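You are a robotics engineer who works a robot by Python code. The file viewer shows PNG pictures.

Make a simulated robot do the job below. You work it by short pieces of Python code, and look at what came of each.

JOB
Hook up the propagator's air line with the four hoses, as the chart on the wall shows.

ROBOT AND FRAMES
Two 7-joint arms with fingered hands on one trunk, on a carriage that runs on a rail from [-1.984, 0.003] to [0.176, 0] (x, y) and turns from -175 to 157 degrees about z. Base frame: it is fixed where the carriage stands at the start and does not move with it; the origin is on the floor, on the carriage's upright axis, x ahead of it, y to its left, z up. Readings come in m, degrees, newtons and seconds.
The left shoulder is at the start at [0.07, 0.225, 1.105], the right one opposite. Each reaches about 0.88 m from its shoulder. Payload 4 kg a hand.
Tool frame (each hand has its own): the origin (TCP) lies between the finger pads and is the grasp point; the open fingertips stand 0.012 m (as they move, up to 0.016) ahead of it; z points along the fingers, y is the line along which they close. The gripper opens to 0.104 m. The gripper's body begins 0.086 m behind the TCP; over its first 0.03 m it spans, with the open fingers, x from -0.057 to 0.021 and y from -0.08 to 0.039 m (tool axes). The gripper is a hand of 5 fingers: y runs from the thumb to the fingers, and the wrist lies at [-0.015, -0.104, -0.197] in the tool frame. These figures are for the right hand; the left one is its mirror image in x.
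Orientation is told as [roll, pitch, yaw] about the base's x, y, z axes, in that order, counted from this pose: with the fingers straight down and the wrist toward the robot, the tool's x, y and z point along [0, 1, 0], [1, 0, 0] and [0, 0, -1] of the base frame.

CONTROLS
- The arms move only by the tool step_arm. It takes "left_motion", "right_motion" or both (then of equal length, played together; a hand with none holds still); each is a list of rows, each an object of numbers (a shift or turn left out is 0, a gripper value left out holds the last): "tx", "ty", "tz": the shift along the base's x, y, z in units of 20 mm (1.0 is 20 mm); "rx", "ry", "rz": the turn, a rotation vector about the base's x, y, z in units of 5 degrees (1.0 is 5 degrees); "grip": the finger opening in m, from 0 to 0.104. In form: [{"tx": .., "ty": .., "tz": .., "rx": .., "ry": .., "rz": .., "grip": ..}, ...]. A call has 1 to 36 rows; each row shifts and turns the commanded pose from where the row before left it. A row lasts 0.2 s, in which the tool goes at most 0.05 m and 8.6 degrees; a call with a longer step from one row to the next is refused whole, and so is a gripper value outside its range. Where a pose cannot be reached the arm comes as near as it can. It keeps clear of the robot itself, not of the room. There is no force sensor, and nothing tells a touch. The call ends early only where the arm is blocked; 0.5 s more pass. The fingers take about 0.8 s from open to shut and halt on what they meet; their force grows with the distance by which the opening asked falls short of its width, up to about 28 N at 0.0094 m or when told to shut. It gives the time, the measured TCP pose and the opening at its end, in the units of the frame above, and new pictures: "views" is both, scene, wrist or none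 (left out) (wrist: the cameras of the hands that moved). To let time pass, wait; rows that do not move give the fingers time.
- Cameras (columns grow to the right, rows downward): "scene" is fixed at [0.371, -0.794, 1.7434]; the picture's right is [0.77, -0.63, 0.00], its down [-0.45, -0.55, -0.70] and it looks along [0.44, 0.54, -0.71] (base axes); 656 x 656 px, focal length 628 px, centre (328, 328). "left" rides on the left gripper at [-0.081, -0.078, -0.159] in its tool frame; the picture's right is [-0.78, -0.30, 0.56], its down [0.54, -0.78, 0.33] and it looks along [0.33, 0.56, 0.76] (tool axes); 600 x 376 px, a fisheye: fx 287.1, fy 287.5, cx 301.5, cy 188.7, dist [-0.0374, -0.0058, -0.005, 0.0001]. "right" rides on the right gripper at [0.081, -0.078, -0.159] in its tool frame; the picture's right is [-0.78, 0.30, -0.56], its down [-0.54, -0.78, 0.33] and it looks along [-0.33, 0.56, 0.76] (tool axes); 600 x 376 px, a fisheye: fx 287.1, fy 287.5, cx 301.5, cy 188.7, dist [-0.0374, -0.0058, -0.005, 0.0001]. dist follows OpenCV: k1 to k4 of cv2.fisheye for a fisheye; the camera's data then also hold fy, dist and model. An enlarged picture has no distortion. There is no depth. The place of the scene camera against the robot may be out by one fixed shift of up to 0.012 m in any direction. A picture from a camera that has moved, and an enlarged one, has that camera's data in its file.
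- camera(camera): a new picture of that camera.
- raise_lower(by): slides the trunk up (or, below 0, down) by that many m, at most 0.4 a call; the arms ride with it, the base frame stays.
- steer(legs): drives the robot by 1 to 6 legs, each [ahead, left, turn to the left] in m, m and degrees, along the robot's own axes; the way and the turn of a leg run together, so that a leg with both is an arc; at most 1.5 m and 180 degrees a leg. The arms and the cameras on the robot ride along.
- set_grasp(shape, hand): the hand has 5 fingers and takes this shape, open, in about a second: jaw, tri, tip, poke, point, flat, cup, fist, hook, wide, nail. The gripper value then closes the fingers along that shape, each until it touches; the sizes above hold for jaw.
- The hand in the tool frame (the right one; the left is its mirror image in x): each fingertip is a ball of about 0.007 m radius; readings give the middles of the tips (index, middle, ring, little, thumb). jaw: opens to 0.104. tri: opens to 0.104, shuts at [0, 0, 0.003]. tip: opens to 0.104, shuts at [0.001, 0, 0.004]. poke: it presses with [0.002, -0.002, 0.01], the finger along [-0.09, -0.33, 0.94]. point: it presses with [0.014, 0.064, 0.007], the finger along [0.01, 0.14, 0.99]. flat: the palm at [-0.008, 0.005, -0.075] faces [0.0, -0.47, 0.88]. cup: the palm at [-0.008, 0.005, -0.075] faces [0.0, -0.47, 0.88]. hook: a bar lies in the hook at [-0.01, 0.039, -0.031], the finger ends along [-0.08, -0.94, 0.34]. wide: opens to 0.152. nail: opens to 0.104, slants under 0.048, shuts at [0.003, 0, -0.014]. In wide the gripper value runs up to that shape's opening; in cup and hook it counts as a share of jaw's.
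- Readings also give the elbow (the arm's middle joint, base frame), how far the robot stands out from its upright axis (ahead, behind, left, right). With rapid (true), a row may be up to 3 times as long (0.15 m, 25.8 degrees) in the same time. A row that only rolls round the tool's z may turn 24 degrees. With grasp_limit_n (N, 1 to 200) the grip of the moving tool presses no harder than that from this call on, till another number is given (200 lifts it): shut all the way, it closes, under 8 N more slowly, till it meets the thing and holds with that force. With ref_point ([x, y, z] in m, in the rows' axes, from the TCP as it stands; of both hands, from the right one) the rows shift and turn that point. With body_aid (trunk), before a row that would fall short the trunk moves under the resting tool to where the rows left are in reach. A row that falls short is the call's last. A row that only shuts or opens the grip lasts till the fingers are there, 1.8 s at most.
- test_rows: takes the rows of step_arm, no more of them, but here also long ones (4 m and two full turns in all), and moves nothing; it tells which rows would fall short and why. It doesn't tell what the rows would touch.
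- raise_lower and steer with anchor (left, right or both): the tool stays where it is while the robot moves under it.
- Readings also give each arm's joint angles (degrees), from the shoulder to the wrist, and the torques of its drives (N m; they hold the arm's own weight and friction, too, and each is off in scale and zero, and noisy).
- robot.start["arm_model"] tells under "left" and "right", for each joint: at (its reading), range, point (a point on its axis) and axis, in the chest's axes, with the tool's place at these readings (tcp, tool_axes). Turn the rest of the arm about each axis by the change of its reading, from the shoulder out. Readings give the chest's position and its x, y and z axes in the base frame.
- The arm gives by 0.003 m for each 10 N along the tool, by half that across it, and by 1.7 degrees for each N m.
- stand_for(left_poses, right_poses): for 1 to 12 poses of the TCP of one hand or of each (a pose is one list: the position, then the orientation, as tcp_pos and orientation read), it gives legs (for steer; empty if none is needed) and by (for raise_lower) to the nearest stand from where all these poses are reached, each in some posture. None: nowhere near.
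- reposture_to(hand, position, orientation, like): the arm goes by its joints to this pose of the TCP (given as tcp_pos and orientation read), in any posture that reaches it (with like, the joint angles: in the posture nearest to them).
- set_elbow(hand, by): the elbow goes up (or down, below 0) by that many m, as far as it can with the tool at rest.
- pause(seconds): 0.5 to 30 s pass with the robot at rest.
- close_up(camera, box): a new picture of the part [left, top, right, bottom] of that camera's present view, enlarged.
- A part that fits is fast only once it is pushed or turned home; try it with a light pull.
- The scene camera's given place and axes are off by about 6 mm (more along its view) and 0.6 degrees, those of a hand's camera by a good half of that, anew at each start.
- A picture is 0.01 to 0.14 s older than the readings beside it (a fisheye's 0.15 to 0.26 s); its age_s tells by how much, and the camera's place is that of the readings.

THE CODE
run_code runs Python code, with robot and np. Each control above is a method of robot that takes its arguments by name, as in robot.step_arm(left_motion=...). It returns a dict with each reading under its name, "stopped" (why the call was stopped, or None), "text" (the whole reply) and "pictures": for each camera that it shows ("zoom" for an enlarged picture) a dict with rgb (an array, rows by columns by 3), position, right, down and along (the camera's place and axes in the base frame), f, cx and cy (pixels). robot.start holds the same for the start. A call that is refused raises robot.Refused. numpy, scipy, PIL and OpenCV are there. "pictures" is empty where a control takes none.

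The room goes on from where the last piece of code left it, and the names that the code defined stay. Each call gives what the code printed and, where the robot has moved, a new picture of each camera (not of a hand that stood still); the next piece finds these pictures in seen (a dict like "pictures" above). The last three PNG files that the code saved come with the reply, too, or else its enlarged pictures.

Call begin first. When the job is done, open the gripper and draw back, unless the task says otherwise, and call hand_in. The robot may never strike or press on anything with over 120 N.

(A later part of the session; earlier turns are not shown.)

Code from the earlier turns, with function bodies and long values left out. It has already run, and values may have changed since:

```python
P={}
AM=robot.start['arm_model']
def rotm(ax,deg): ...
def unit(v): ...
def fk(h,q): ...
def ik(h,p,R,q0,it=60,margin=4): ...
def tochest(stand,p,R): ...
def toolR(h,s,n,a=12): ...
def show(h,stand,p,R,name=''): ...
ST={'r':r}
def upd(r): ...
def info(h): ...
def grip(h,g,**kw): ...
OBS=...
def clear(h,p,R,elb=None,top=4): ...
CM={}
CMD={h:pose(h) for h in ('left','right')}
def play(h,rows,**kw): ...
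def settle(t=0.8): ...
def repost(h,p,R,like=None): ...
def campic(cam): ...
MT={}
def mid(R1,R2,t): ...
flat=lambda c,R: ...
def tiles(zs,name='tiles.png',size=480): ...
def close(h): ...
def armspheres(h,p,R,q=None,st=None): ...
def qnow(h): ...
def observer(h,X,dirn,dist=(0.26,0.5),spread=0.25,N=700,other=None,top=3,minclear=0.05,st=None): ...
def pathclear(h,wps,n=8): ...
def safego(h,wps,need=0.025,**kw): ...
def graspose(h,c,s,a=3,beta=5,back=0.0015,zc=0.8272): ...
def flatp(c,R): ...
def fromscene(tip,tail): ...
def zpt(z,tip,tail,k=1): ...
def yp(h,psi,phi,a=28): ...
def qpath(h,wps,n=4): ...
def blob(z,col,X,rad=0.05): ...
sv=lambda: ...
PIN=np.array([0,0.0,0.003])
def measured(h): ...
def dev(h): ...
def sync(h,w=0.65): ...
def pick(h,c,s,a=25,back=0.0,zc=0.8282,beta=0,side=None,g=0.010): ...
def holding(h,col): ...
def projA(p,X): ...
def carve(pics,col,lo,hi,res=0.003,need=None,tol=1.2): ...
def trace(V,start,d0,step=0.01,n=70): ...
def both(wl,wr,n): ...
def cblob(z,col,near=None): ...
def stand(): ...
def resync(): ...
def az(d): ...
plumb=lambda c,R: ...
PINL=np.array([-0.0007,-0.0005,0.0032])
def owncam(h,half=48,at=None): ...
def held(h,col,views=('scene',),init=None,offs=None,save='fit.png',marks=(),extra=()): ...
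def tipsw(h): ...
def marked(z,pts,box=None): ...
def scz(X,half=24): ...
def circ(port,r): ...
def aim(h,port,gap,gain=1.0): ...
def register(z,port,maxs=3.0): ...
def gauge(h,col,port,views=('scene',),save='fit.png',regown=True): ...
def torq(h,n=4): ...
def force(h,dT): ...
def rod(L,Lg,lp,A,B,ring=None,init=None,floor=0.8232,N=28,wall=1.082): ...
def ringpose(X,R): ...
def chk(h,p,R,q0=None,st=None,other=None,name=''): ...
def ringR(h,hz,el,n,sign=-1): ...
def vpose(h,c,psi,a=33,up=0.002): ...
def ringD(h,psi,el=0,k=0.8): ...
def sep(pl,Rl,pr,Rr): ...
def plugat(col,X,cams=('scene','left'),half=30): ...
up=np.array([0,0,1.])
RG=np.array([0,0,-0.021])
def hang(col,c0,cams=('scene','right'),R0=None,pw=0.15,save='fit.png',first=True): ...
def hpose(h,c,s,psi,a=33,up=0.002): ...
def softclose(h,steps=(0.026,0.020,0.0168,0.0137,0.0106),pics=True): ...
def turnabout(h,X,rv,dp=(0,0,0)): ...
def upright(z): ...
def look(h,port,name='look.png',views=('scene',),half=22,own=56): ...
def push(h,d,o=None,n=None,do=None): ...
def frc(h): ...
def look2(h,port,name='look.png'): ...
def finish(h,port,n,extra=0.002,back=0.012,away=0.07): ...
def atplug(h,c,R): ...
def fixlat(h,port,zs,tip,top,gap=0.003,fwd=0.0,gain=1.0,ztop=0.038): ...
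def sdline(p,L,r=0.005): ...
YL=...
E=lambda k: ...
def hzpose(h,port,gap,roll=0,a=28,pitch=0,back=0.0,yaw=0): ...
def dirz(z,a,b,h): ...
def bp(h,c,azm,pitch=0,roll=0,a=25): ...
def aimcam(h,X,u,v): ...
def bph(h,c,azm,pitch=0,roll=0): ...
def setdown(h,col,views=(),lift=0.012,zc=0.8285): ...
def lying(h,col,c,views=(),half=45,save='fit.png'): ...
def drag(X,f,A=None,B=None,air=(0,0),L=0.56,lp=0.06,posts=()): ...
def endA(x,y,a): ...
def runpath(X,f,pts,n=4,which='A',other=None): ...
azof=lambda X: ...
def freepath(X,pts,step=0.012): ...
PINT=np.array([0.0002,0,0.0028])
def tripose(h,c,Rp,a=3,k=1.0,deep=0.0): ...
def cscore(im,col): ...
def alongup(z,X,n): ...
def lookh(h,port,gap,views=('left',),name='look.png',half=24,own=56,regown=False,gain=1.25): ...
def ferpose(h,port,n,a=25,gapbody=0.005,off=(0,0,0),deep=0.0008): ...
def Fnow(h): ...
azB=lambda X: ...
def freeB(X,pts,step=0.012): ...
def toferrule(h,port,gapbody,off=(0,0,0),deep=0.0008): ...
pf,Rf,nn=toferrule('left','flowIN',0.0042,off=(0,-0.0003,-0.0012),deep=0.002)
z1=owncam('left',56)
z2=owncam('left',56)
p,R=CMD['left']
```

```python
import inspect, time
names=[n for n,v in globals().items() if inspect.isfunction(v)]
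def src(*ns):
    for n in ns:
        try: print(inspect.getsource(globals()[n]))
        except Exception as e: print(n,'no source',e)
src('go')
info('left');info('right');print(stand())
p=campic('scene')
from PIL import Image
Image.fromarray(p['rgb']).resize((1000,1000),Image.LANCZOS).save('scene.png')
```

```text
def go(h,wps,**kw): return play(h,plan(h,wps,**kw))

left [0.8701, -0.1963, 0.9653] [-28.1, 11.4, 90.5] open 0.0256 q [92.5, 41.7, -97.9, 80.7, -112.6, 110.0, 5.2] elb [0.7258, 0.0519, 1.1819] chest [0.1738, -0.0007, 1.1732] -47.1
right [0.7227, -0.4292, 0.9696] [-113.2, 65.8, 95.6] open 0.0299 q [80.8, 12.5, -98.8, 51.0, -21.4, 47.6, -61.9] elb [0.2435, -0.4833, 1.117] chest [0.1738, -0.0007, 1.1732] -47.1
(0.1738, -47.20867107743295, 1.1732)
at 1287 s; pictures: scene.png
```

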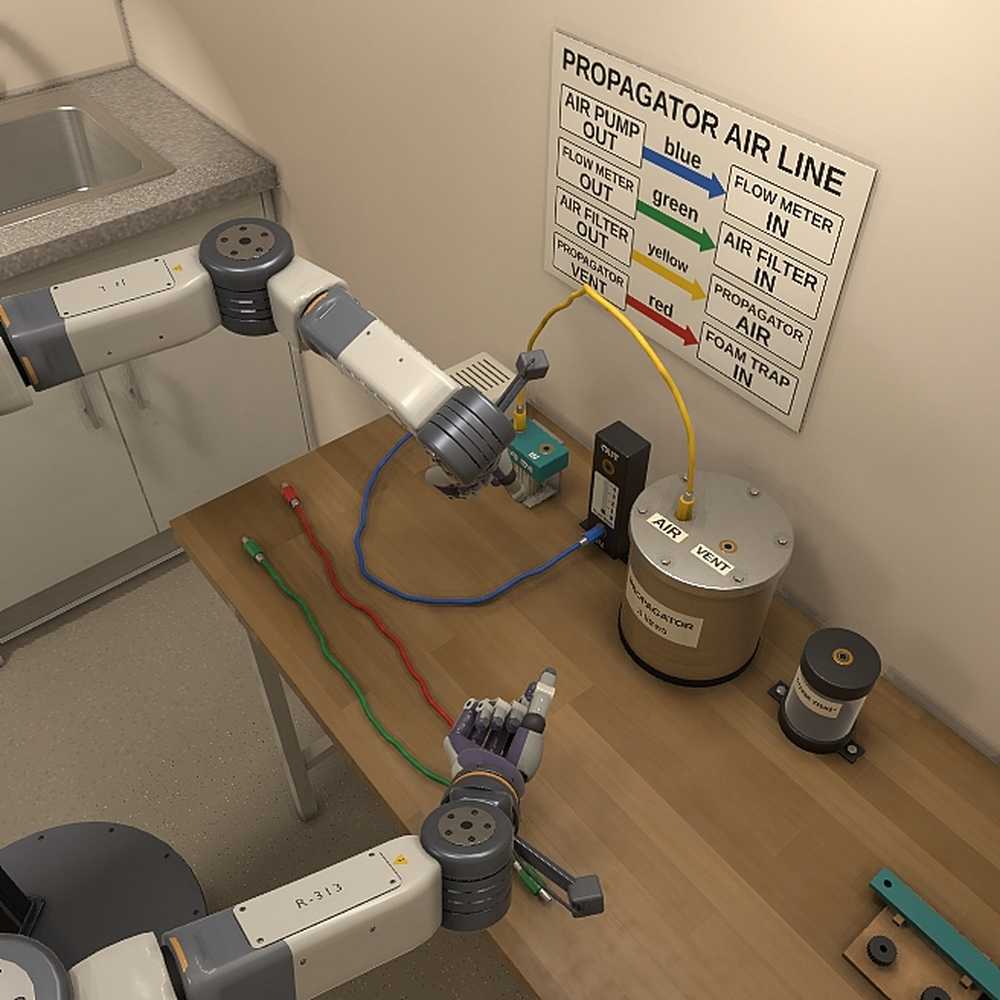

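```python
print(YL[[0,3,6,-7,-4,-1]] , PINT, PINL)
def bestik(h,st,p,R,qs,margin=6):
    b=None
    for q0 in qs:
        q,e=ik(h,*tochest(st,p,R),np.array(q0,float),it=60,margin=margin)
        if b is None or e<b[1]-1e-4: b=(q,e)
        if e<3e-4: break
    return b
QS=[[80,20,-90,50,-20,30,0],[80,30,-100,50,-110,60,0],[70,30,-40,50,60,40,0],[80,40,-60,40,0,0,60],[80,40,-60,40,0,0,-60]]
for h,port,heads,psis in (('left','foam',(-60,-75,-90),(-30,-15,0,15,30)),('left','VENT',(-25,-35,-45),(-20,-5,10,25))):
    for psi in psis:
        for hd in heads:
            st=(0.174,hd,1.2); s=''
            for a,zup in ((3,0.021),(30,0.033)):
                p,R=vpose(h,P[port]+[0,0,zup],psi,a=a,up=0)
                q,e=bestik(h,st,p,R,QS); el=fk(h,q)[2][3]@rotm([0,0,1],st[1]).T+[st[0],0,st[2]]
                s+=' | a%d e%.3f %s %s'%(a,e,np.round(q).astype(int).tolist(),clear(h,p,R,el)[0])
            print(port,psi,hd,s)
```

```text
[[ 0.9916 -0.0785  0.912 ]
 [ 0.997  -0.14    1.128 ]
 [ 0.962  -0.29    1.188 ]
 [ 0.997  -0.14    1.128 ]
 [ 0.962  -0.29    1.188 ]
 [ 0.9694 -0.3768  1.    ]] [0.0002 0.     0.0028] [-0.0007 -0.0005  0.0032]
foam -30 -60  | a3 e0.074 [71, 16, -44, 8, -10, 26, -33] (-0.033, 'base', 'prop') | a30 e0.085 [80, 17, -84, 8, -33, 28, 41] (-0.006, 'cam', 'prop')
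foam -30 -75  | a3 e0.000 [49, 45, -34, 37, -8, 13, -27] (-0.033, 'base', 'prop') | a30 e0.000 [81, 51, -100, 31, -24, 18, 50] (-0.006, 'cam', 'prop')
foam -30 -90  | a3 e0.000 [17, 65, -15, 51, 35, 12, -54] (-0.033, 'base', 'prop') | a30 e0.000 [71, 78, -89, 48, -28, 14, 52] (-0.006, 'cam', 'prop')
foam -15 -60  | a3 e0.069 [71, 11, 40, 8, -54, 15, -71] (0.001, 'pip1', 'foam') | a30 e0.075 [80, 13, -94, 8, -52, 15, 75] (0.013, 'thb', 'prop')
foam -15 -75  | a3 e0.000 [46, 37, -19, 42, -55, -7, 6] (0.001, 'pip1', 'foam') | a30 e0.000 [89, 49, -120, 40, 61, -7, -16] (0.013, 'thb', 'prop')
foam -15 -90  | a3 e0.000 [31, 69, -43, 57, -48, -24, 44] (0.001, 'pip1', 'foam') | a30 e0.000 [75, 77, -93, 55, 45, -13, -15] (0.013, 'thb', 'prop')
foam 0 -60  | a3 e0.089 [73, 7, -40, 8, -92, -20, 49] (0.002, 'pip1', 'foam') | a30 e0.085 [80, 9, -81, 8, 50, -15, -35] (0.029, 'pip1', 'foam')
foam 0 -75  | a3 e0.000 [59, 37, -55, 34, -42, -31, 21] (0.002, 'pip1', 'foam') | a30 e0.000 [79, 44, -90, 36, 32, -28, -3] (0.029, 'pip1', 'foam')
foam 0 -90  | a3 e0.000 [47, 65, -62, 53, -27, -41, 29] (0.002, 'pip1', 'foam') | a30 e0.000 [70, 72, -82, 55, 26, -31, 5] (0.029, 'pip1', 'foam')
foam 15 -60  | a3 e0.112 [74, 4, 44, 8, 26, 32, -150] (0.003, 'pip1', 'foam') | a30 e0.106 [81, 5, -78, 8, 19, -25, -3] (0.029, 'pip1', 'foam')
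foam 15 -75  | a3 e0.054 [69, 20, -7, 8, -97, -34, 28] (0.003, 'pip1', 'foam') | a30 e0.000 [78, 27, -75, 9, 20, -33, -2] (0.029, 'pip1', 'foam')
foam 15 -90  | a3 e0.000 [57, 55, -68, 40, -19, -52, 23] (0.003, 'pip1', 'foam') | a30 e0.000 [70, 64, -77, 46, 20, -46, 10] (0.029, 'pip1', 'foam')
foam 30 -60  | a3 e0.136 [75, 2, 31, 8, 48, 43, -156] (0.004, 'pip1', 'foam') | a30 e0.117 [80, 3, -121, 8, -125, 37, -166] (0.029, 'pip1', 'foam')
foam 30 -75  | a3 e0.100 [73, 17, -16, 8, -81, -46, 24] (0.004, 'pip1', 'foam') | a30 e0.074 [80, 20, -121, 8, -122, 41, -166] (0.029, 'pip1', 'foam')
foam 30 -90  | a3 e0.053 [67, 34, -20, 8, -69, -48, 23] (0.004, 'pip1', 'foam') | a30 e0.000 [74, 49, -74, 23, 16, -52, 11] (0.029, 'pip1', 'foam')
VENT -20 -25  | a3 e0.072 [76, -16, -80, 8, 21, 17, -35] (-0.003, 'pip1', 'prop') | a30 e0.090 [85, -17, -88, 8, -48, 25, 59] (0.005, 'thb2', 'yellow')
VENT -20 -35  | a3 e0.000 [66, 8, -56, 37, -26, 0, -10] (-0.003, 'pip1', 'prop') | a30 e0.000 [91, 5, -117, 25, -34, 16, 76] (0.005, 'thb2', 'yellow')
VENT -20 -45  | a3 e0.000 [62, 28, -60, 57, -22, -10, -4] (-0.003, 'pip1', 'prop') | a30 e0.000 [103, 22, -138, 50, 3, 2, 55] (0.005, 'thb2', 'yellow')
VENT -5 -25  | a3 e0.039 [76, -17, -90, 8, -87, -10, 85] (-0.003, 'pip1', 'prop') | a30 e0.057 [84, -17, -95, 8, -75, 17, 96] (0.013, 'thb2', 'yellow')
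VENT -5 -35  | a3 e0.000 [70, 3, -67, 34, -37, -21, 11] (-0.003, 'pip1', 'prop') | a30 e0.000 [88, 2, -104, 26, 67, -20, -32] (0.013, 'thb2', 'yellow')
VENT -5 -45  | a3 e0.000 [65, 23, -67, 55, -26, -31, 4] (-0.003, 'pip1', 'prop') | a30 e0.000 [91, 25, -104, 51, 42, -27, -7] (0.013, 'thb2', 'yellow')
VENT 10 -25  | a3 e0.064 [77, -17, -84, 8, -38, -20, 32] (-0.003, 'pip1', 'prop') | a30 e0.055 [84, -17, -95, 8, -118, 19, 144] (0.024, 'thb2', 'yellow')
VENT 10 -35  | a3 e0.039 [75, -16, -33, 8, -78, -27, 22] (-0.003, 'pip1', 'prop') | a30 e0.042 [86, -13, -101, 8, -125, 27, 159] (0.024, 'thb2', 'yellow')
VENT 10 -45  | a3 e0.000 [70, 14, -73, 44, -25, -46, 8] (-0.003, 'pip1', 'prop') | a30 e0.000 [87, 17, -94, 44, 30, -43, 1] (0.024, 'thb2', 'yellow')
VENT 25 -25  | a3 e0.128 [76, -17, -82, 8, -24, -37, 17] (-0.003, 'pip1', 'prop') | a30 e0.097 [85, -17, -83, 8, 22, -31, -3] (0.028, 'pip1', 'prop')
VENT 25 -35  | a3 e0.070 [77, -17, -81, 8, -25, -37, 20] (-0.003, 'pip1', 'prop') | a30 e0.081 [85, -17, -82, 8, 22, -36, -3] (0.028, 'pip1', 'prop')
VENT 25 -45  | a3 e0.034 [75, -10, -14, 8, -87, -44, 15] (-0.003, 'pip1', 'prop') | a30 e0.000 [85, 2, -87, 19, 23, -49, 3] (0.028, 'pip1', 'prop')
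at 1287 s; pictures: none, as the robot has not moved
```

```python
def ringload(d,h,s,L=0.50,Lg=0.145):
    A=np.array([0,0,1.05]); Rg=A+[d,0,h]
    init=[A,A+[0.02,0,h*0.6],Rg,Rg+[0.09,0,-0.06],Rg+[0.12,0,-(L-s)*0.8]]
    X,M=rod(L,Lg,0.06,(A,[0,0,1]),None,ring=(s,Rg),init=init,N=20,wall=9)
    k=int(round(s/(L/20))); t=unit(X[k+1]-X[k-1]); t0=unit(X[k]-X[k-1])
    return M[0][1],np.degrees(np.arcsin(t[2])),X[-1]-A,X
for s in (0.25,0.275,0.30):
    A=np.array([0,0,1.05]); 
    X,M=rod(0.5,0.145,0.06,None,None,ring=(s,[0,0,1.3]),init=[[-0.12,0,1.1],[-0.08,0,1.25],[0,0,1.3],[0.08,0,1.25],[0.12,0,1.1]],N=20,wall=9); print('free',s,np.round(X[0]-[0,0,1.3],3),np.round(X[-1]-[0,0,1.3],3),np.round(unit(X[1]-X[0]),2))
    for d in (0.10,0.13,0.16,0.19):
        o=''
        for f in (0.84,0.88,0.92,0.95):
            c=f*s
            if c<=d: continue
            h=np.sqrt(c*c-d*d); m,el,e,_=ringload(d,h,s); o+=' | h%.3f M%5.1f el%3.0f end %.2f %.2f'%(h,m,el,e[0],e[2])
        print('  d',d,o)
```

```text
free 0.25 [-0.178  0.    -0.163] [ 0.178  0.    -0.163] [0.55 0.   0.84]
  d 0.1  | h0.185 M -3.8 el -9 end 0.26 0.01 | h0.196 M -1.9 el -1 end 0.28 0.03 | h0.207 M  0.4 el  9 end 0.29 0.06 | h0.215 M  2.6 el 17 end 0.30 0.09
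  d 0.13  | h0.165 M -0.2 el-15 end 0.28 -0.02 | h0.177 M  1.7 el -7 end 0.30 0.00 | h0.190 M  4.1 el  3 end 0.31 0.03 | h0.199 M  6.4 el 11 end 0.32 0.06
  d 0.16  | h0.136 M  4.4 el-22 end 0.30 -0.06 | h0.151 M  6.1 el-13 end 0.32 -0.04 | h0.165 M  8.5 el -4 end 0.33 -0.00 | h0.176 M 11.0 el  4 end 0.34 0.02
  d 0.19  | h0.089 M 11.0 el-30 end 0.32 -0.12 | h0.111 M 12.1 el-21 end 0.33 -0.09 | h0.130 M 14.4 el-11 end 0.35 -0.05 | h0.142 M 16.9 el -3 end 0.36 -0.03
free 0.275 [-0.156  0.    -0.216] [ 0.193  0.    -0.1  ] [0.38 0.   0.93]
  d 0.1  | h0.208 M -4.5 el -7 end 0.27 0.07 | h0.220 M -2.8 el  1 end 0.28 0.10 | h0.232 M -0.6 el 11 end 0.29 0.13 | h0.241 M  1.4 el 20 end 0.30 0.16
  d 0.13  | h0.191 M -1.7 el-13 end 0.29 0.04 | h0.204 M  0.0 el -4 end 0.30 0.07 | h0.217 M  2.3 el  6 end 0.32 0.10 | h0.227 M  4.5 el 14 end 0.33 0.13
  d 0.16  | h0.167 M  1.7 el-18 end 0.31 0.00 | h0.182 M  3.4 el-10 end 0.32 0.03 | h0.196 M  5.7 el  0 end 0.34 0.07 | h0.207 M  8.0 el  8 end 0.35 0.10
  d 0.19  | h0.131 M  6.1 el-25 end 0.33 -0.04 | h0.150 M  7.6 el-16 end 0.34 -0.01 | h0.167 M  9.9 el -6 end 0.36 0.03 | h0.179 M 12.4 el  2 end 0.37 0.06
free 0.3 [-0.126  0.    -0.265] [ 0.193  0.    -0.024] [0.24 0.   0.97]
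  d 0.1  | h0.231 M -5.0 el -5 end 0.27 0.13 | h0.244 M -3.4 el  4 end 0.28 0.16 | h0.257 M -1.4 el 14 end 0.29 0.20 | h0.267 M  0.5 el 23 end 0.29 0.23
  d 0.13  | h0.216 M -2.8 el-10 end 0.29 0.10 | h0.230 M -1.2 el -1 end 0.30 0.13 | h0.243 M  0.9 el  9 end 0.31 0.17 | h0.254 M  3.0 el 18 end 0.32 0.20
  d 0.16  | h0.195 M -0.1 el-15 end 0.31 0.07 | h0.210 M  1.4 el -6 end 0.32 0.10 | h0.225 M  3.6 el  4 end 0.34 0.14 | h0.236 M  5.8 el 13 end 0.34 0.17
  d 0.19  | h0.166 M  3.1 el-21 end 0.33 0.03 | h0.183 M  4.6 el-12 end 0.35 0.06 | h0.200 M  6.8 el -2 end 0.36 0.10 | h0.212 M  9.1 el  7 end 0.37 0.13
at 1287 s; pictures: none, as the robot has not moved
```

```python
for Lg,lp in ((0.145,0.06),(0.145,0.2),(0.145,0.4),(0.12,0.06),(0.12,0.2),(0.10,0.06),(0.09,0.06),(0.08,0.06)):
    X,M=rod(0.5,Lg,lp,None,None,ring=(0.25,[0,0,1.3]),init=[[-0.12,0,1.1],[-0.08,0,1.25],[0,0,1.3],[0.08,0,1.25],[0.12,0,1.1]],N=20,wall=9); print(Lg,lp,np.round(X[0]-[0,0,1.3],3),np.round(unit(X[1]-X[0]),2))
import linecache
ks=[k for k in linecache.cache if not k.endswith('.py')]; print(len(ks),ks[-3:])
```

```text
0.145 0.06 [-0.178  0.    -0.163] [0.55 0.   0.84]
0.145 0.2 [-0.135  0.    -0.194] [0.28 0.   0.96]
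0.145 0.4 [-0.105  0.    -0.21 ] [0.13 0.   0.99]
0.12 0.06 [-0.136  0.    -0.195] [0.32 0.   0.95]
0.12 0.2 [-0.099  0.    -0.213] [0.12 0.   0.99]
0.1 0.06 [-0.099  0.    -0.214] [0.15 0.   0.99]
0.09 0.06 [-0.081  0.    -0.222] [0.08 0.   1.  ]
0.08 0.06 [-0.064  0.    -0.229] [0.04 0.   1.  ]
210 ['code207', 'code208', 'code209']
at 1287 s; pictures: none, as the robot has not moved
```

```python
cells={int(k[4:]):''.join(linecache.cache[k][2]) for k in ks if k.startswith('code')}
print([k for k in sorted(cells) if 'ringR(' in cells[k] or 'ringD(' in cells[k] or 'ringpose(' in cells[k]])
print([k for k in sorted(cells) if 'hang(' in cells[k]])
print([k for k in sorted(cells) if 'pick(' in cells[k]])
print([k for k in sorted(cells) if 'tripose(' in cells[k]])
print([k for k in sorted(cells) if 'toferrule(' in cells[k] or 'ferpose(' in cells[k]])
```

```text
[94, 96, 97, 100, 101, 102, 103, 104, 105, 106, 107, 109, 110, 111, 114, 184]
[115, 116, 131, 132]
[38, 42, 44, 49, 56, 155, 156, 162, 188]
[164]
[175, 194, 197]
at 1287 s; pictures: none, as the robot has not moved
```

```python
PINF=np.array([0.0005,0,0.0035])
def fpose(h,X,s,psi,a=38,deep=0.001):
    R=toolR(h,s,az(psi),a); nn=unit(az(psi)-unit(s)*(az(psi)@unit(s)))
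    return np.array(X,float)+nn*deep-R@(PINF*[1 if h=='right' else -1,1,1]),R
def camof(h,p,R):
    c=dict(CM[h][2]); Rc=R@MT[h][1]; c.update(position=p+R@MT[h][0],right=Rc[:,0],down=Rc[:,1],along=Rc[:,2]); return c
def ringsearch(hi,port,psi,heads,betas,ds=(0.13,0.16),hh=0.195,zc=1.22,top=8,a=38,qi=None):
    hr='left' if hi=='right' else 'right'; out=[]
    pi_,Ri=fpose(hi,P[port]+[0,0,0.046],[0,0,-1],psi,a)
    for hd in heads:
        st=(0.174,hd,zc); qq,e=bestik(hi,st,pi_,Ri,qi or QS)
        if e>1e-3: print('inserter short',hd,round(e,3)); continue
        oc,orr=armspheres(hi,pi_,Ri,qq,st); sh=np.array(AM[hr]['point'][1])
        for be in betas:
          for d in ds:
            X=P[port]+az(be)*d+[0,0,0.05+hh]
            for sg in (1,-1):
              for ob in (-30,-15,0,15,30):
                for pit in (-15,10,35,60,90):
                    t=az(be+ob); f=np.cross(t,up); f=f if f@(X-[0.174,0,X[2]])>0 else -f
                    R=toolR(hr,sg*t,f*np.cos(np.radians(pit))-up*np.sin(np.radians(pit)),0); p=X-R@RG
                    pc,Rch=tochest(st,p,R); w=np.linalg.norm(pc+Rch@np.array([0,-0.104,-0.197])-sh)
                    if w>0.655: continue
                    cl=min(clear(hr,p,R)[0][0],OBS['yellow'](p)-0.02)
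                    if cl<0.02: continue
                    sc,sr=armspheres(hr,p,R); dd=(np.linalg.norm(sc[:,None]-oc[None],axis=-1)-sr[:,None]-orr[None]).min()
                    if dd<0.02: continue
                    q,e=bestik(hr,st,p,R,QS[:3],margin=8)
                    if e>1e-3: continue
                    sc,sr=armspheres(hr,p,R,q,st); dd=(np.linalg.norm(sc[:,None]-oc[None],axis=-1)-sr[:,None]-orr[None]).min()
                    X2=P[port]+az(be)*(d+0.13); d2=(np.linalg.norm(oc[:,:2]-X2[:2],axis=1)-orr).min()
                    c=camof(hr,p,R); uv,ok=projA(c,P[port][None]); v=c['position']-P[port]
                    out.append((abs(ob)/30*0.5+(d-0.13)*10-min(dd,0.06)*10-min(cl,0.05)*10-min(d2,0.05)*15,'hd%d be%d d%.2f %s ob%d pit%d'%(hd,be,d,'up' if R[2,1]<-0.1 else 'down',ob,pit),np.round(q).astype(int).tolist(),'w%.3f cl%.3f dd%.3f d2 %.3f'%(w,cl,dd,d2),np.round(uv[0]).tolist(),'az%d el%d'%(np.degrees(np.arctan2(v[1],v[0]))%360,np.degrees(np.arcsin(v[2]/np.linalg.norm(v)))),p,R))
    out.sort(key=lambda a:a[0])
    for o in out[:top]: print('%.2f'%o[0],*o[1:6])
    return out
t0=time.time()
print('L'); oL=ringsearch('left','VENT',-5,(-36,),(200,215,230,245),top=12); print(time.time()-t0)
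print('R'); oR=ringsearch('right','VENT',-15,(-14,),(120,135,150,165),top=12); print(time.time()-t0)
```

```text
L
-1.42 hd-36 be215 d0.13 up ob15 pit-15 [104, -10, -113, 29, -119, 45, 65] w0.643 cl0.142 dd0.042 d2 0.179 [445.0, 110.0] az187 el45
-1.35 hd-36 be200 d0.13 down ob30 pit60 [94, -5, -64, 37, 24, -60, 50] w0.645 cl0.172 dd0.064 d2 0.163 [113.0, 271.0] az148 el57
-1.35 hd-36 be230 d0.13 down ob30 pit35 [95, 0, -101, 19, 16, 7, 86] w0.654 cl0.169 dd0.075 d2 0.191 [81.0, 339.0] az177 el48
-1.34 hd-36 be230 d0.13 down ob15 pit35 [83, -4, -44, 31, -4, -19, 47] w0.649 cl0.167 dd0.034 d2 0.191 [64.0, 349.0] az167 el52
-1.30 hd-36 be200 d0.16 down ob15 pit60 [91, -8, -54, 39, 4, -74, 57] w0.647 cl0.175 dd0.065 d2 0.189 [80.0, 265.0] az147 el59
-1.30 hd-36 be215 d0.16 up ob15 pit-15 [107, -2, -115, 42, -122, 46, 73] w0.624 cl0.170 dd0.061 d2 0.209 [452.0, 125.0] az189 el42
-1.30 hd-36 be215 d0.16 down ob15 pit60 [95, -2, -65, 34, 28, -55, 46] w0.649 cl0.202 dd0.078 d2 0.209 [80.0, 265.0] az162 el59
-1.30 hd-36 be230 d0.16 up ob15 pit-15 [102, -1, -108, 28, -102, 29, 36] w0.650 cl0.187 dd0.074 d2 0.221 [452.0, 125.0] az204 el42
-1.28 hd-36 be230 d0.16 down ob15 pit35 [81, 1, -46, 37, 2, -21, 43] w0.639 cl0.186 dd0.058 d2 0.221 [45.0, 329.0] az174 el50
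-1.27 hd-36 be215 d0.13 up ob30 pit-15 [105, 1, -111, 42, -114, 33, 56] w0.629 cl0.157 dd0.052 d2 0.179 [422.0, 110.0] az195 el43
-1.17 hd-36 be230 d0.16 down ob0 pit35 [79, -9, -29, 33, -34, -32, 57] w0.650 cl0.167 dd0.022 d2 0.221 [30.0, 347.0] az166 el55
-1.11 hd-36 be215 d0.13 down ob30 pit35 [76, 1, -44, 49, -4, -30, 46] w0.619 cl0.188 dd0.036 d2 0.179 [81.0, 339.0] az162 el48
0.815453290939331
R
inserter short -14 0.046
1.0628187656402588
at 1287 s; pictures: none, as the robot has not moved
```

```python
st=stand()
cr=np.array([0.668,-0.437,0.8275])
pg,Rg=graspose('left',cr,az(-95),a=25)
show('left',st,pg+[0,0,0.06],Rg,'pick')
# right waiting pose: handshake
Rw=toolR('right',[0,0,1],az(-15),0); pw_=np.array([0.50,-0.52,1.16])
show('right',st,pw_,Rw,'wait')
qpath('right',[(pw_,Rw)]); print(pathclear('right',[(pw_,Rw)]))
```

```text
pick left (0.1738, -47.20867107743295, 1.1732) mg28 [ 64.  24. -76.  95.  19. -87. 116.] elb [ 0.67 -0.03  1.04] wr [ 0.56 -0.33  1.05]
pick left (0.1738, -47.20867107743295, 1.1732) mg17 [ 30.  -6. -23.  95. -22. -85.  68.] elb [ 0.48 -0.06  0.89] wr [ 0.56 -0.33  1.05]
wait right (0.1738, -47.20867107743295, 1.1732) mg16 [ 26.   3. -21. 128. -24. -69. 112.] elb [ 0.16 -0.33  0.88] wr [ 0.34 -0.37  1.14]
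wait right (0.1738, -47.20867107743295, 1.1732) mg6 [ 33.  17. -31. 128. 158.  75. -52.] elb [ 0.12 -0.41  0.91] wr [ 0.34 -0.37  1.14]
  q [ 128.   27. -139.  128.   11.  -87. -139.] e 0.0001
((0.122, 'pip1', 'table'), 0.164, 0.1051)
at 1287 s; pictures: none, as the robot has not moved
```

```python
def simq(h,q,st,wps,n=12,pr=True):
    p,R=wps[0]; q,e=ik(h,*tochest(st,p,R),np.array(q,float),it=80,margin=3); out=[q]
    if pr: print('  q',np.round(q),'e %.4f'%e)
    for p2,R2 in wps[1:]:
        em=0
        for t in np.linspace(0,1,n+1)[1:]:
            q,e=ik(h,*tochest(st,p+(np.array(p2)-p)*t,mid(R,R2,t)),q,it=10,margin=2); em=max(em,e)
        el=fk(h,q)[2][3]@rotm([0,0,1],st[1]).T+[st[0],0,st[2]]
        if pr: print('  q',np.round(q),'e %.4f'%em,'elb',np.round(el,2))
        p,R=np.array(p2),R2; out.append(q)
    return out
# lift: pinned plug, tail on the table (frictionless estimate with the tail's end held where it lies)
X=np.array([[0.668+0.059*t,-0.42+0.485*t,0.8235] for t in np.linspace(0,1,10)]); tail=X[-1].copy()
for y,z in ((-0.415,0.87),(-0.40,0.93),(-0.37,1.0),(-0.33,1.08),(-0.28,1.16),(-0.22,1.23)):
    A=np.array([0.668+0.059*(y+0.42)/0.485,y,z]); X,M=rod(0.5,0.135,0.2,(A,None),(tail,None),init=X+(A-X[0])*np.linspace(1,0,len(X))[:,None],N=20)
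    t=unit(X[0]-X[1]); print(y,z,'el %.0f'%np.degrees(np.arcsin(t[2])),'len %.3f'%np.linalg.norm(np.diff(X,axis=0),axis=1).sum(),'mid',np.round(X[10],3),'tail el %.0f'%np.degrees(np.arcsin(unit(X[-2]-X[-1])[2])))
def lp_(c,el,azs=-95,tw=0,a=25,h='left'):
    s=az(azs)*np.cos(np.radians(el))+up*np.sin(np.radians(el)); n=az(azs)*np.sin(np.radians(el))-up*np.cos(np.radians(el)); n=rotm(s,tw)@n
    R=toolR(h,s,n,a); return np.array(c,float)-R@PIN,R
path=[lp_(cr,0),lp_((0.67,-0.415,0.94),28),lp_((0.675,-0.35,1.09),52,tw=15),lp_((0.69,-0.25,1.24),72,tw=35),lp_((0.71,-0.2,1.36),86,tw=55),lp_((0.73,-0.22,1.47),90,tw=65)]
Rpu=toolR('left',az(65),az(-25),25); path+=[(np.array([0.77,-0.13,1.42]),mid(path[-1][1],Rpu,0.5)),(np.array([0.80,-0.03,1.27]),Rpu)]
for zc in (1.17,1.28):
  for q0 in ([80,30,-100,95,30,-80,130],[80,30,-100,95,-150,80,-50]):
    print(zc); simq('left',q0,(0.174,-42,zc),path)
```

```text
-0.415 0.87 el 35 len 0.495 mid [ 0.697 -0.181  0.823] tail el -1
-0.4 0.93 el 44 len 0.500 mid [ 0.697 -0.183  0.823] tail el -1
-0.37 1.0 el 52 len 0.501 mid [ 0.697 -0.182  0.842] tail el -1
-0.33 1.08 el 58 len 0.502 mid [ 0.698 -0.171  0.889] tail el 2
-0.28 1.16 el 64 len 0.502 mid [ 0.701 -0.148  0.948] tail el 18
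-0.22 1.23 el 66 len 0.503 mid [ 0.706 -0.104  1.007] tail el 40
1.17
  q [ 63.  17. -81.  84.  22. -77. 117.] e 0.0000
  q [ 43.  24. -52. 106.   5. -69. 115.] e 0.0000 elb [0.63 0.06 0.95]
  q [ 26.  14. -30. 125. -18. -66. 109.] e 0.0000 elb [0.54 0.07 0.88]
  q [ 29.   3. -22. 137. -39. -70. 109.] e 0.0000 elb [0.52 0.01 0.88]
  q [ 48.  -3. -24. 128. -61. -81. 114.] e 0.0000 elb [ 0.56 -0.07  0.96]
  q [ 70.  -6. -23. 107. -67. -87. 118.] e 0.0000 elb [ 0.59 -0.13  1.07]
  q [  75.  -15.   -6.  107.  -73. -102.  139.] e 0.0001 elb [ 0.55 -0.16  1.1 ]
  q [  72.  -21.   20.  124.  -68. -112.  151.] e 0.0062 elb [ 0.53 -0.17  1.09]
1.17
  q [  84.   15. -110.   84. -142.   66.  -44.] e 0.0001
  q [  85.   32. -105.  106. -162.   62.  -21.] e 0.0147 elb [0.71 0.04 1.14]
  q [ 126.   19. -145.  126. -162.   82.   37.] e 0.0719 elb [0.65 0.01 1.35]
  q [ 141.   23. -144.  137. -162.  105.   45.] e 0.0460 elb [0.62 0.07 1.41]
  q [ 153.   20. -139.  128. -141.  113.   46.] e 0.0002 elb [0.57 0.09 1.45]
  q [ 155.   17. -132.  107. -136.  111.   30.] e 0.0001 elb [0.55 0.08 1.46]
  q [ 154.   30. -124.  107. -115.  112.   60.] e 0.0001 elb [0.59 0.14 1.44]
  q [ 141.   63. -107.  124. -110.  107.   89.] e 0.0001 elb [0.66 0.26 1.3 ]
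1.28
  q [ 51.  12. -79.  70.  10. -65. 117.] e 0.0000
  q [ 29.  19. -48.  96.  -7. -54. 114.] e 0.0000 elb [0.57 0.08 1.  ]
  q [  9.   9. -25. 117. -29. -45. 111.] e 0.0000 elb [0.46 0.1  0.95]
  q [  6.  -1. -19. 133. -52. -46. 121.] e 0.0000 elb [0.41 0.08 0.94]
  q [ 26.  -1. -25. 131. -71. -69. 129.] e 0.0000 elb [ 0.49 -0.    0.98]
  q [ 51.  -4. -26. 116. -74. -83. 126.] e 0.0000 elb [ 0.56 -0.09  1.08]
  q [ 55. -14. -10. 118. -73. -99. 146.] e 0.0001 elb [ 0.53 -0.13  1.11]
  q [  50.  -21.   18.  134.  -55. -107.  159.] e 0.0038 elb [ 0.49 -0.14  1.09]
1.28
  q [  73.    9. -115.   70. -150.   57.  -39.] e 0.0001
  q [  88.   21. -129.   97. -162.   57.    6.] e 0.0729 elb [ 0.69 -0.02  1.25]
  q [ 113.    7. -145.  119. -162.   89.   50.] e 0.0884 elb [ 0.63 -0.07  1.4 ]
  q [ 125.   12. -145.  134. -162.  113.   60.] e 0.0635 elb [ 0.63 -0.03  1.46]
  q [ 144.    5. -145.  131. -133.  113.   73.] e 0.0653 elb [ 0.55 -0.01  1.54]
  q [ 152.    8. -144.  116. -127.  113.   53.] e 0.0452 elb [0.53 0.03 1.57]
  q [ 149.   29. -132.  118. -114.  110.   79.] e 0.0001 elb [0.6  0.12 1.54]
  q [ 128.   68. -111.  134. -122.  103.   99.] e 0.0001 elb [0.67 0.27 1.36]
at 1287 s; pictures: none, as the robot has not moved
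```

```python
path=[lp_(cr,0),lp_((0.67,-0.43,0.865),15),lp_((0.67,-0.415,0.94),36),lp_((0.675,-0.37,1.08),55),lp_((0.68,-0.34,1.22),68,tw=5),lp_((0.68,-0.34,1.36),83,tw=10),lp_((0.67,-0.40,1.48),90,tw=15)]
Rt=path[-1][1]; Xr=np.array([0.67,-0.40,1.225]); axw=az(-50)
def wheel(an,r): 
    Q=rotm(axw,-an); return Xr+Q@np.array([0,0,r]),Q@Rt
print(np.round(wheel(90,0.24)[0],3),np.round(wheel(90,0.24)[1],2))
path+=[wheel(45,0.25),wheel(90,0.24)]
st=(0.174,-42,1.24)
qs=simq('left',[70,25,-85,85,25,-75,120],st,path)
def rw(an,o=25):
    R0=toolR('right',[0,0,1],az(-50+o),0); 
    R1=ringD('right',-50+o,0,1.0); R=mid(R0,R1,an/90); return Xr-R@RG,R
R0=rw(0)[1]
rp=[(rw(0)[0]-R0[:,2]*0.10,R0),rw(0),rw(45),rw(90)]
qr=simq('right',[50,10,-50,80,-10,-40,80],st,rp)
for (pl,Rl),ql,(pr_,Rr_),q in zip(path[-3:],qs[-3:],rp[1:],qr[1:]):
    a,ar=armspheres('left',pl,Rl,ql,st); b,br=armspheres('right',pr_,Rr_,q,st); print((np.linalg.norm(a[:,None]-b[None],axis=-1)-ar[:,None]-br[None]).min().round(3))
```

```text
[ 0.854 -0.246  1.225] [[-0.46  0.32  0.83]
 [-0.86 -0.38 -0.33]
 [ 0.21 -0.87  0.45]]
  q [ 52.  13. -74.  76.  11. -71. 113.] e 0.0000
  q [ 37.  16. -55.  87.  -2. -63. 109.] e 0.0000 elb [0.58 0.04 0.98]
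  q [ 22.  14. -36. 100.  -9. -49. 106.] e 0.0000 elb [0.53 0.08 0.94]
  q [ 17.  13. -22. 117.  -0. -47. 102.] e 0.0000 elb [0.51 0.09 0.93]
  q [ 23.   7. -16. 127.  -2. -54. 104.] e 0.0000 elb [0.51 0.05 0.94]
  q [ 39.   0. -17. 125. -13. -60. 115.] e 0.0000 elb [ 0.54 -0.04  0.99]
  q [ 61.  -6. -24. 107. -26. -65. 129.] e 0.0000 elb [ 0.57 -0.12  1.09]
  q [ 49. -13.  -1. 113. -24. -64. 150.] e 0.0001 elb [ 0.52 -0.11  1.04]
  q [ 36. -21.  15. 115. -19. -61. 170.] e 0.0444 elb [ 0.45 -0.1   0.99]
  q [ 32. -13. -48. 115. -63. -89. 128.] e 0.0000
  q [ 44. -13. -44.  94. -55. -83. 139.] e 0.0001 elb [ 0.31 -0.31  1.01]
  q [ 49.   4. -49. 106. -31. -73.  95.] e 0.0000 elb [ 0.27 -0.4   1.03]
  q [ 68.  17. -58. 107.   6. -70.  55.] e 0.0000 elb [ 0.25 -0.48  1.12]
-0.058
0.002
0.055
at 1287 s; pictures: none, as the robot has not moved
```

```python
def gapLR(pl,Rl,ql,pr_,Rr_,q,st):
    a,ar=armspheres('left',pl,Rl,ql,st); b,br=armspheres('right',pr_,Rr_,q,st); return round(float((np.linalg.norm(a[:,None]-b[None],axis=-1)-ar[:,None]-br[None]).min()),3)
Xr=np.array([0.68,-0.42,1.225])
for twt in (15,35):
  path=[lp_(cr,0),lp_((0.67,-0.43,0.865),15),lp_((0.67,-0.415,0.94),36),lp_((0.675,-0.37,1.08),55),lp_((0.68,-0.34,1.22),68,tw=5),lp_((0.68,-0.35,1.36),83,tw=10),lp_((0.68,-0.42,1.48),90,tw=twt)]
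  Rt=path[-1][1]
  for aw in (-45,-30):
    axw=az(aw)
    def wheel(an,r,tw=0):
        Q=rotm(axw,-an); return Xr+Q@np.array([0,0,r]),Q@rotm(up,tw)@Rt
    for tw in (0,25,50):
        pp=path+[wheel(45,0.25,tw/2),wheel(85,0.24,tw)]
        qs=simq('left',[70,25,-85,85,25,-75,120],st,pp,pr=False)
        R0=toolR('right',[0,0,1],az(20),0); R0=rotm(az(20),-15)@R0; R1=ringD('right',-22,0,1.0)
        rp=[(Xr-R@RG,R) for R in (R0,mid(R0,R1,0.5),R1)]; qr=simq('right',[50,10,-50,80,-10,-40,80],st,rp,pr=False)
        print(twt,aw,tw,np.round(qs[-3]),np.round(qs[-1]),[gapLR(*a,b,*c,d,st) for a,b,c,d in zip(pp[-3:],qs[-3:],rp,qr)])
print(np.round(qr))
```

```text
15 -45 0 [ 62.  -7. -24. 102. -27. -62. 131.] [ 35. -21.  13. 114. -27. -51. 170.] [0.061, 0.071, 0.051]
15 -45 25 [ 62.  -7. -24. 102. -27. -62. 131.] [ 48. -21.  10. 109. -39. -84. 170.] [0.061, 0.045, 0.032]
15 -45 50 [ 62.  -7. -24. 102. -27. -62. 131.] [  63.  -21.   12.   94.  -50. -107.  168.] [0.061, 0.018, 0.003]
15 -30 0 [ 62.  -7. -24. 102. -27. -62. 131.] [ 26. -21.  15. 118. -47. -20. 170.] [0.061, 0.057, 0.043]
15 -30 25 [ 62.  -7. -24. 102. -27. -62. 131.] [ 34. -21.   2. 118. -58. -68. 170.] [0.061, 0.03, -0.004]
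15 -30 50 [ 62.  -7. -24. 102. -27. -62. 131.] [  50.  -21.    2.  109.  -61. -100.  170.] [0.061, 0.012, 0.002]
35 -45 0 [ 66. -11. -33.  94. -51. -75. 140.] [ 45. -21.  10. 111. -37. -78. 170.] [0.009, 0.029, 0.039]
35 -45 25 [ 66. -11. -33.  94. -51. -75. 140.] [  60.  -21.   11.   98.  -47. -104.  170.] [0.009, 0.006, 0.01]
35 -45 50 [ 66. -11. -33.  94. -51. -75. 140.] [  76.  -21.   23.   75.  -65. -113.  162.] [0.009, -0.003, -0.001]
35 -30 0 [ 66. -11. -33.  94. -51. -75. 140.] [ 32. -21.   3. 118. -58. -60. 170.] [0.009, 0.018, 0.001]
35 -30 25 [ 66. -11. -33.  94. -51. -75. 140.] [ 47. -21.   2. 111. -60. -95. 170.] [0.009, 0.003, 0.005]
35 -30 50 [ 66. -11. -33.  94. -51. -75. 140.] [  63.  -21.    9.   96.  -67. -113.  170.] [0.009, -0.021, -0.003]
[[ 39.   6. -31. 102.   1. -35. 100.]
 [ 54.  18. -45. 104.   7. -49.  79.]
 [ 71.  21. -60. 103.  11. -63.  56.]]
at 1287 s; pictures: none, as the robot has not moved
```

```python
upd(robot.raise_lower(by=0.07)); resync()
p,R=CMD['right']; assert safego('right',[(p+[-0.14,-0.12,0.08],R)],vs=0.035)
p,R=CMD['left']; assert safego('left',[(p+[-0.10,0.0,0.06],R)],vs=0.03)
upd(robot.steer(legs=[[0,0,5]])); resync()
R0=rotm(az(20),-15)@toolR('right',[0,0,1],az(20),0)
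Rw=rotm(up,-35)@R0; pw_=np.array([0.50,-0.62,1.17]); show('right',stand(),pw_,Rw)
```

```text
left [0.8722, -0.196, 1.0369] [-28.2, 11.4, 90.5] open 0.0256 q [93.2, 41.7, -98.5, 80.8, -112.1, 110.0, 5.3] elb [0.7206, 0.0475, 1.2536] chest [0.1733, 0.0005, 1.2401] -47.1
right [0.723, -0.4289, 1.0395] [-113.2, 65.8, 95.7] open 0.0299 q [81.2, 12.6, -99.3, 51.2, -20.8, 47.6, -61.9] elb [0.239, -0.4871, 1.1819] chest [0.1733, 0.0005, 1.2401] -47.1
stand [  0.173 -47.209   1.24 ] [0.1718, -0.0004, -47.1]
path ((0.172, 'pip1', 'table'), 0.18, 0.0002) reach
path ((0.03, 'cam', 'yellow'), 0.25, 0.0429) reach
left [0.7854, -0.1456, 1.0972] [-28.0, 11.4, 95.5] open 0.0256 q [115.4, 37.1, -118.7, 97.8, -88.6, 107.1, 22.6] elb [0.6993, 0.0862, 1.3553] chest [0.1747, -0.0004, 1.2444] -42.4
right [0.6292, -0.5135, 1.1206] [-113.0, 65.8, 100.5] open 0.0299 q [89.3, 35.8, -99.3, 62.8, -19.6, 60.9, -61.8] elb [0.1643, -0.5428, 1.2359] chest [0.1747, -0.0004, 1.2444] -42.4
stand [  0.175 -42.26    1.244] [0.1742, -0.0017, -42.4]
 right (0.1747, -42.26019957547033, 1.2444) mg18 [ 18.  -5.   7. 116.  -5. -33.  75.] elb [ 0.18 -0.28  0.93] wr [ 0.33 -0.48  1.13]
 right (0.1747, -42.26019957547033, 1.2444) mg16 [ 35.  48. -42. 116. 148.  56. -24.] elb [ 0.02 -0.49  1.06] wr [ 0.33 -0.48  1.13]
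 right (0.1747, -42.26019957547033, 1.2444) mg4 [  92.   56. -114.  116.  -25.  -75. -168.] elb [ 0.05 -0.55  1.24] wr [ 0.33 -0.48  1.13]
at 1295 s; pictures: scene, right, left
```

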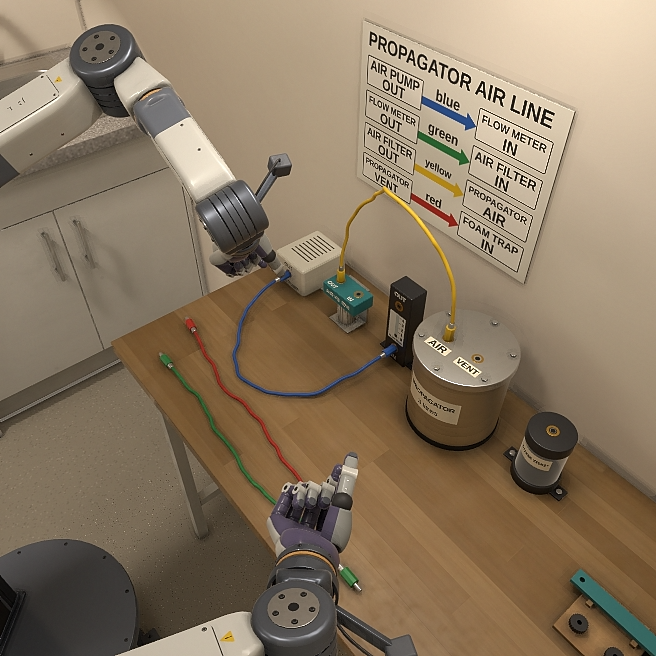

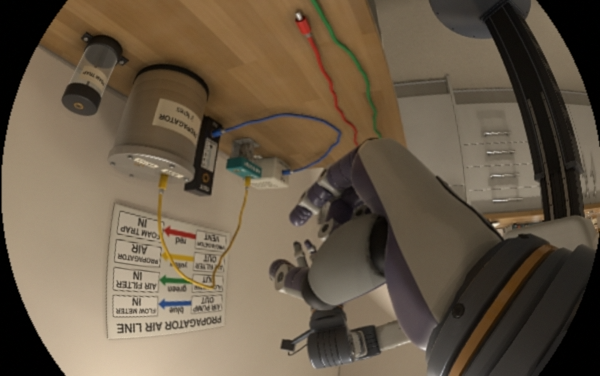

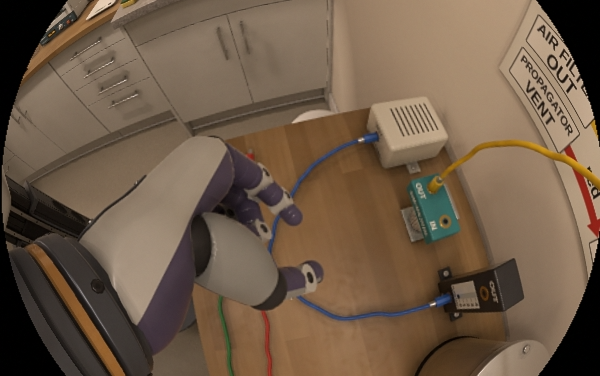

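```python
repost('right',pw_,Rw,like=[25,10,-15,112,-5,-33,80]); upd(robot.set_grasp(shape='tri',hand='right')); grip('right',0.06)
p,R=CMD['left']; assert safego('left',[(np.array([0.70,-0.24,1.10]),rotm(up,-25)@R)],vs=0.03)
pg,Rg=graspose('left',cr,az(-95),a=25)
repost('left',pg+[-0.01,0.03,0.20],Rg,like=[60,25,-65,100,15,-80,110])
assert safego('left',[(pg+[0,0,0.045],Rg)],vs=0.03); settle(0.8); sync('left'); info('left')
c,R=lying('left','r',cr,views=('scene',))
```

```text
right [0.4999, -0.6186, 1.1691] [0.0, -0.2, -34.9] open 0.0299 q [78.8, 40.8, -51.0, 88.1, 59.2, -88.8, 28.6] elb [0.1305, -0.5463, 1.2062] chest [0.1745, -0.0003, 1.2459] -42.4
path ((0.118, 'cam', 'yellow'), 0.177, 0.0252) reach
left [0.6571, -0.4046, 1.0286] [-128.2, 51.7, -55.1] open 0.0257 q [58.5, 43.0, -83.0, 94.6, 74.6, 3.2, 141.7] elb [0.6901, 0.1297, 1.1063] chest [0.1739, 0.0015, 1.241] -42.4
path ((0.04, 'tcp', 'table'), 0.132, 0.0001) reach
left sync [ 31.9  31.  -39.1] [-27.67  39.38   4.34]
left [0.6657, -0.4385, 0.8929] [-123.3, 54.1, -51.3] open 0.0264 q [61.4, 27.7, -104.6, 67.0, 62.0, 21.5, 160.6] elb [0.6718, 0.0454, 1.0906] chest [0.1701, 0.0042, 1.2423] -42.4
Traceback (most recent call last):
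  File "code219", line 6, in <module>
    c,R=lying('left','r',cr,views=('scene',))
        ~~~~~^^^^^^^^^^^^^^^^^^^^^^^^^^^^^^^^
  File "code158", line 9, in lying
    z=zoomat(h,c,half=half); c,R=blob(z,col,c,rad=0.035)
                                 ~~~~^^^^^^^^^^^^^^^^^^^
  File "code41", line 9, in blob
    k=1+stt[1:,4].argmax(); pts=np.stack([A[lab==k],B[lab==k]],-1); c=pts.mean(0)
        ~~~~~~~~~~~~~~~~^^
ValueError: attempt to get argmax of an empty sequence
at 1310 s; pictures: scene, right, left, 2235_zoom.png
```

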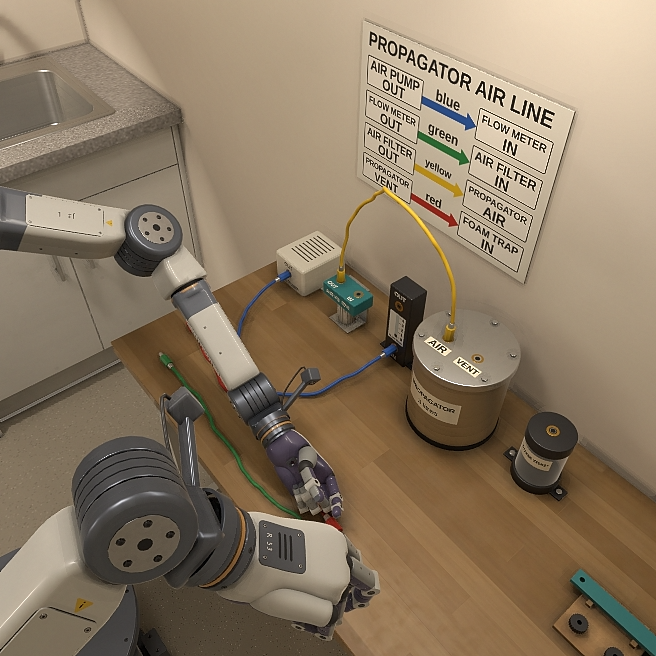

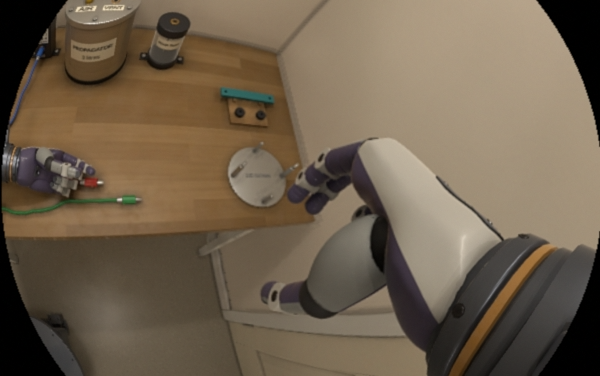

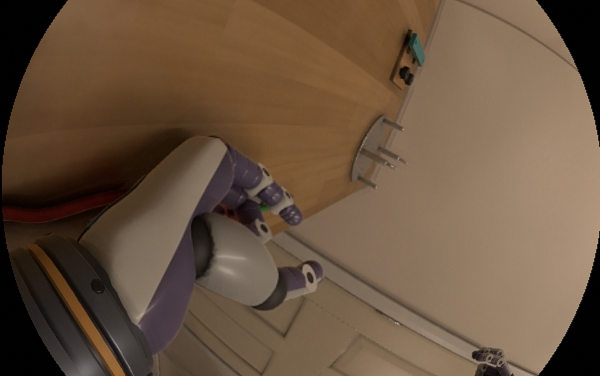

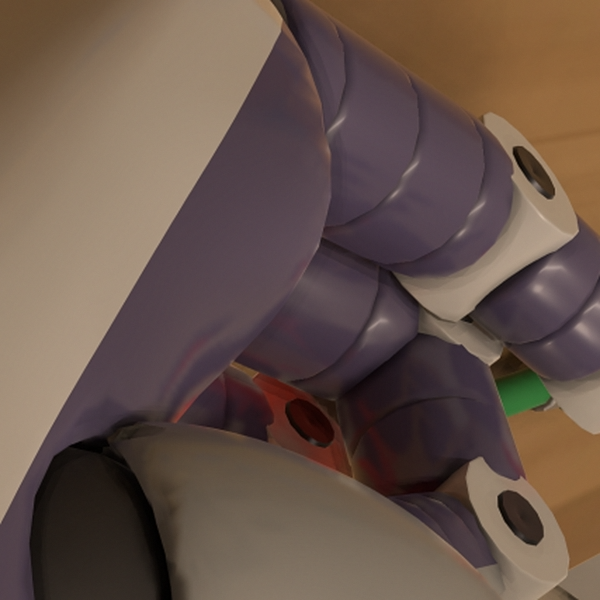

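```python
Tc=np.array(ST['r']['left_joint torques']); qc=qnow('left').copy()
r=upd(robot.step_arm(left_motion=[{'tz':0.5},{'tz':0.6},{'tz':0.6},{},{}])); settle(0.5)
Tf=np.array(ST['r']['left_joint torques']); print(Tc,Tf); print('force estimate',force('left',Tc-Tf))
r=upd(robot.step_arm(left_motion=[{'tz':1.0}]*5+[{}])); print(r['stopped'])
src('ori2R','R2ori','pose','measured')
import re
print([ (k,l) for k in sorted(cells) for l in cells[k].split('\n') if re.match(r'^R0\s*=',l)])
```

```text
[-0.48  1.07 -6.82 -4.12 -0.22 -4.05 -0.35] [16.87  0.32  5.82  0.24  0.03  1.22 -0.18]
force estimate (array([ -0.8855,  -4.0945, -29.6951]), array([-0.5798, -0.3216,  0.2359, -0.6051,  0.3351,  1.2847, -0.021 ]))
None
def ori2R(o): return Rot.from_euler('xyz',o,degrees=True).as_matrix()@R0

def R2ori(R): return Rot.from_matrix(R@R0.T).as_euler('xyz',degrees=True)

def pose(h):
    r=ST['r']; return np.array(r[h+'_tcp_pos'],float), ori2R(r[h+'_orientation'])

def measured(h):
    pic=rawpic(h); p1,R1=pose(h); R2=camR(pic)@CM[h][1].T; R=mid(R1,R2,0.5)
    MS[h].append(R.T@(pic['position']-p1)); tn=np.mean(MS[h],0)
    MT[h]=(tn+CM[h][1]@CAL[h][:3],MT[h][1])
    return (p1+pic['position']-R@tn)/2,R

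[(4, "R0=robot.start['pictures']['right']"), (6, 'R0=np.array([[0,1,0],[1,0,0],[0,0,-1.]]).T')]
at 1314 s; pictures: scene, right, left
```

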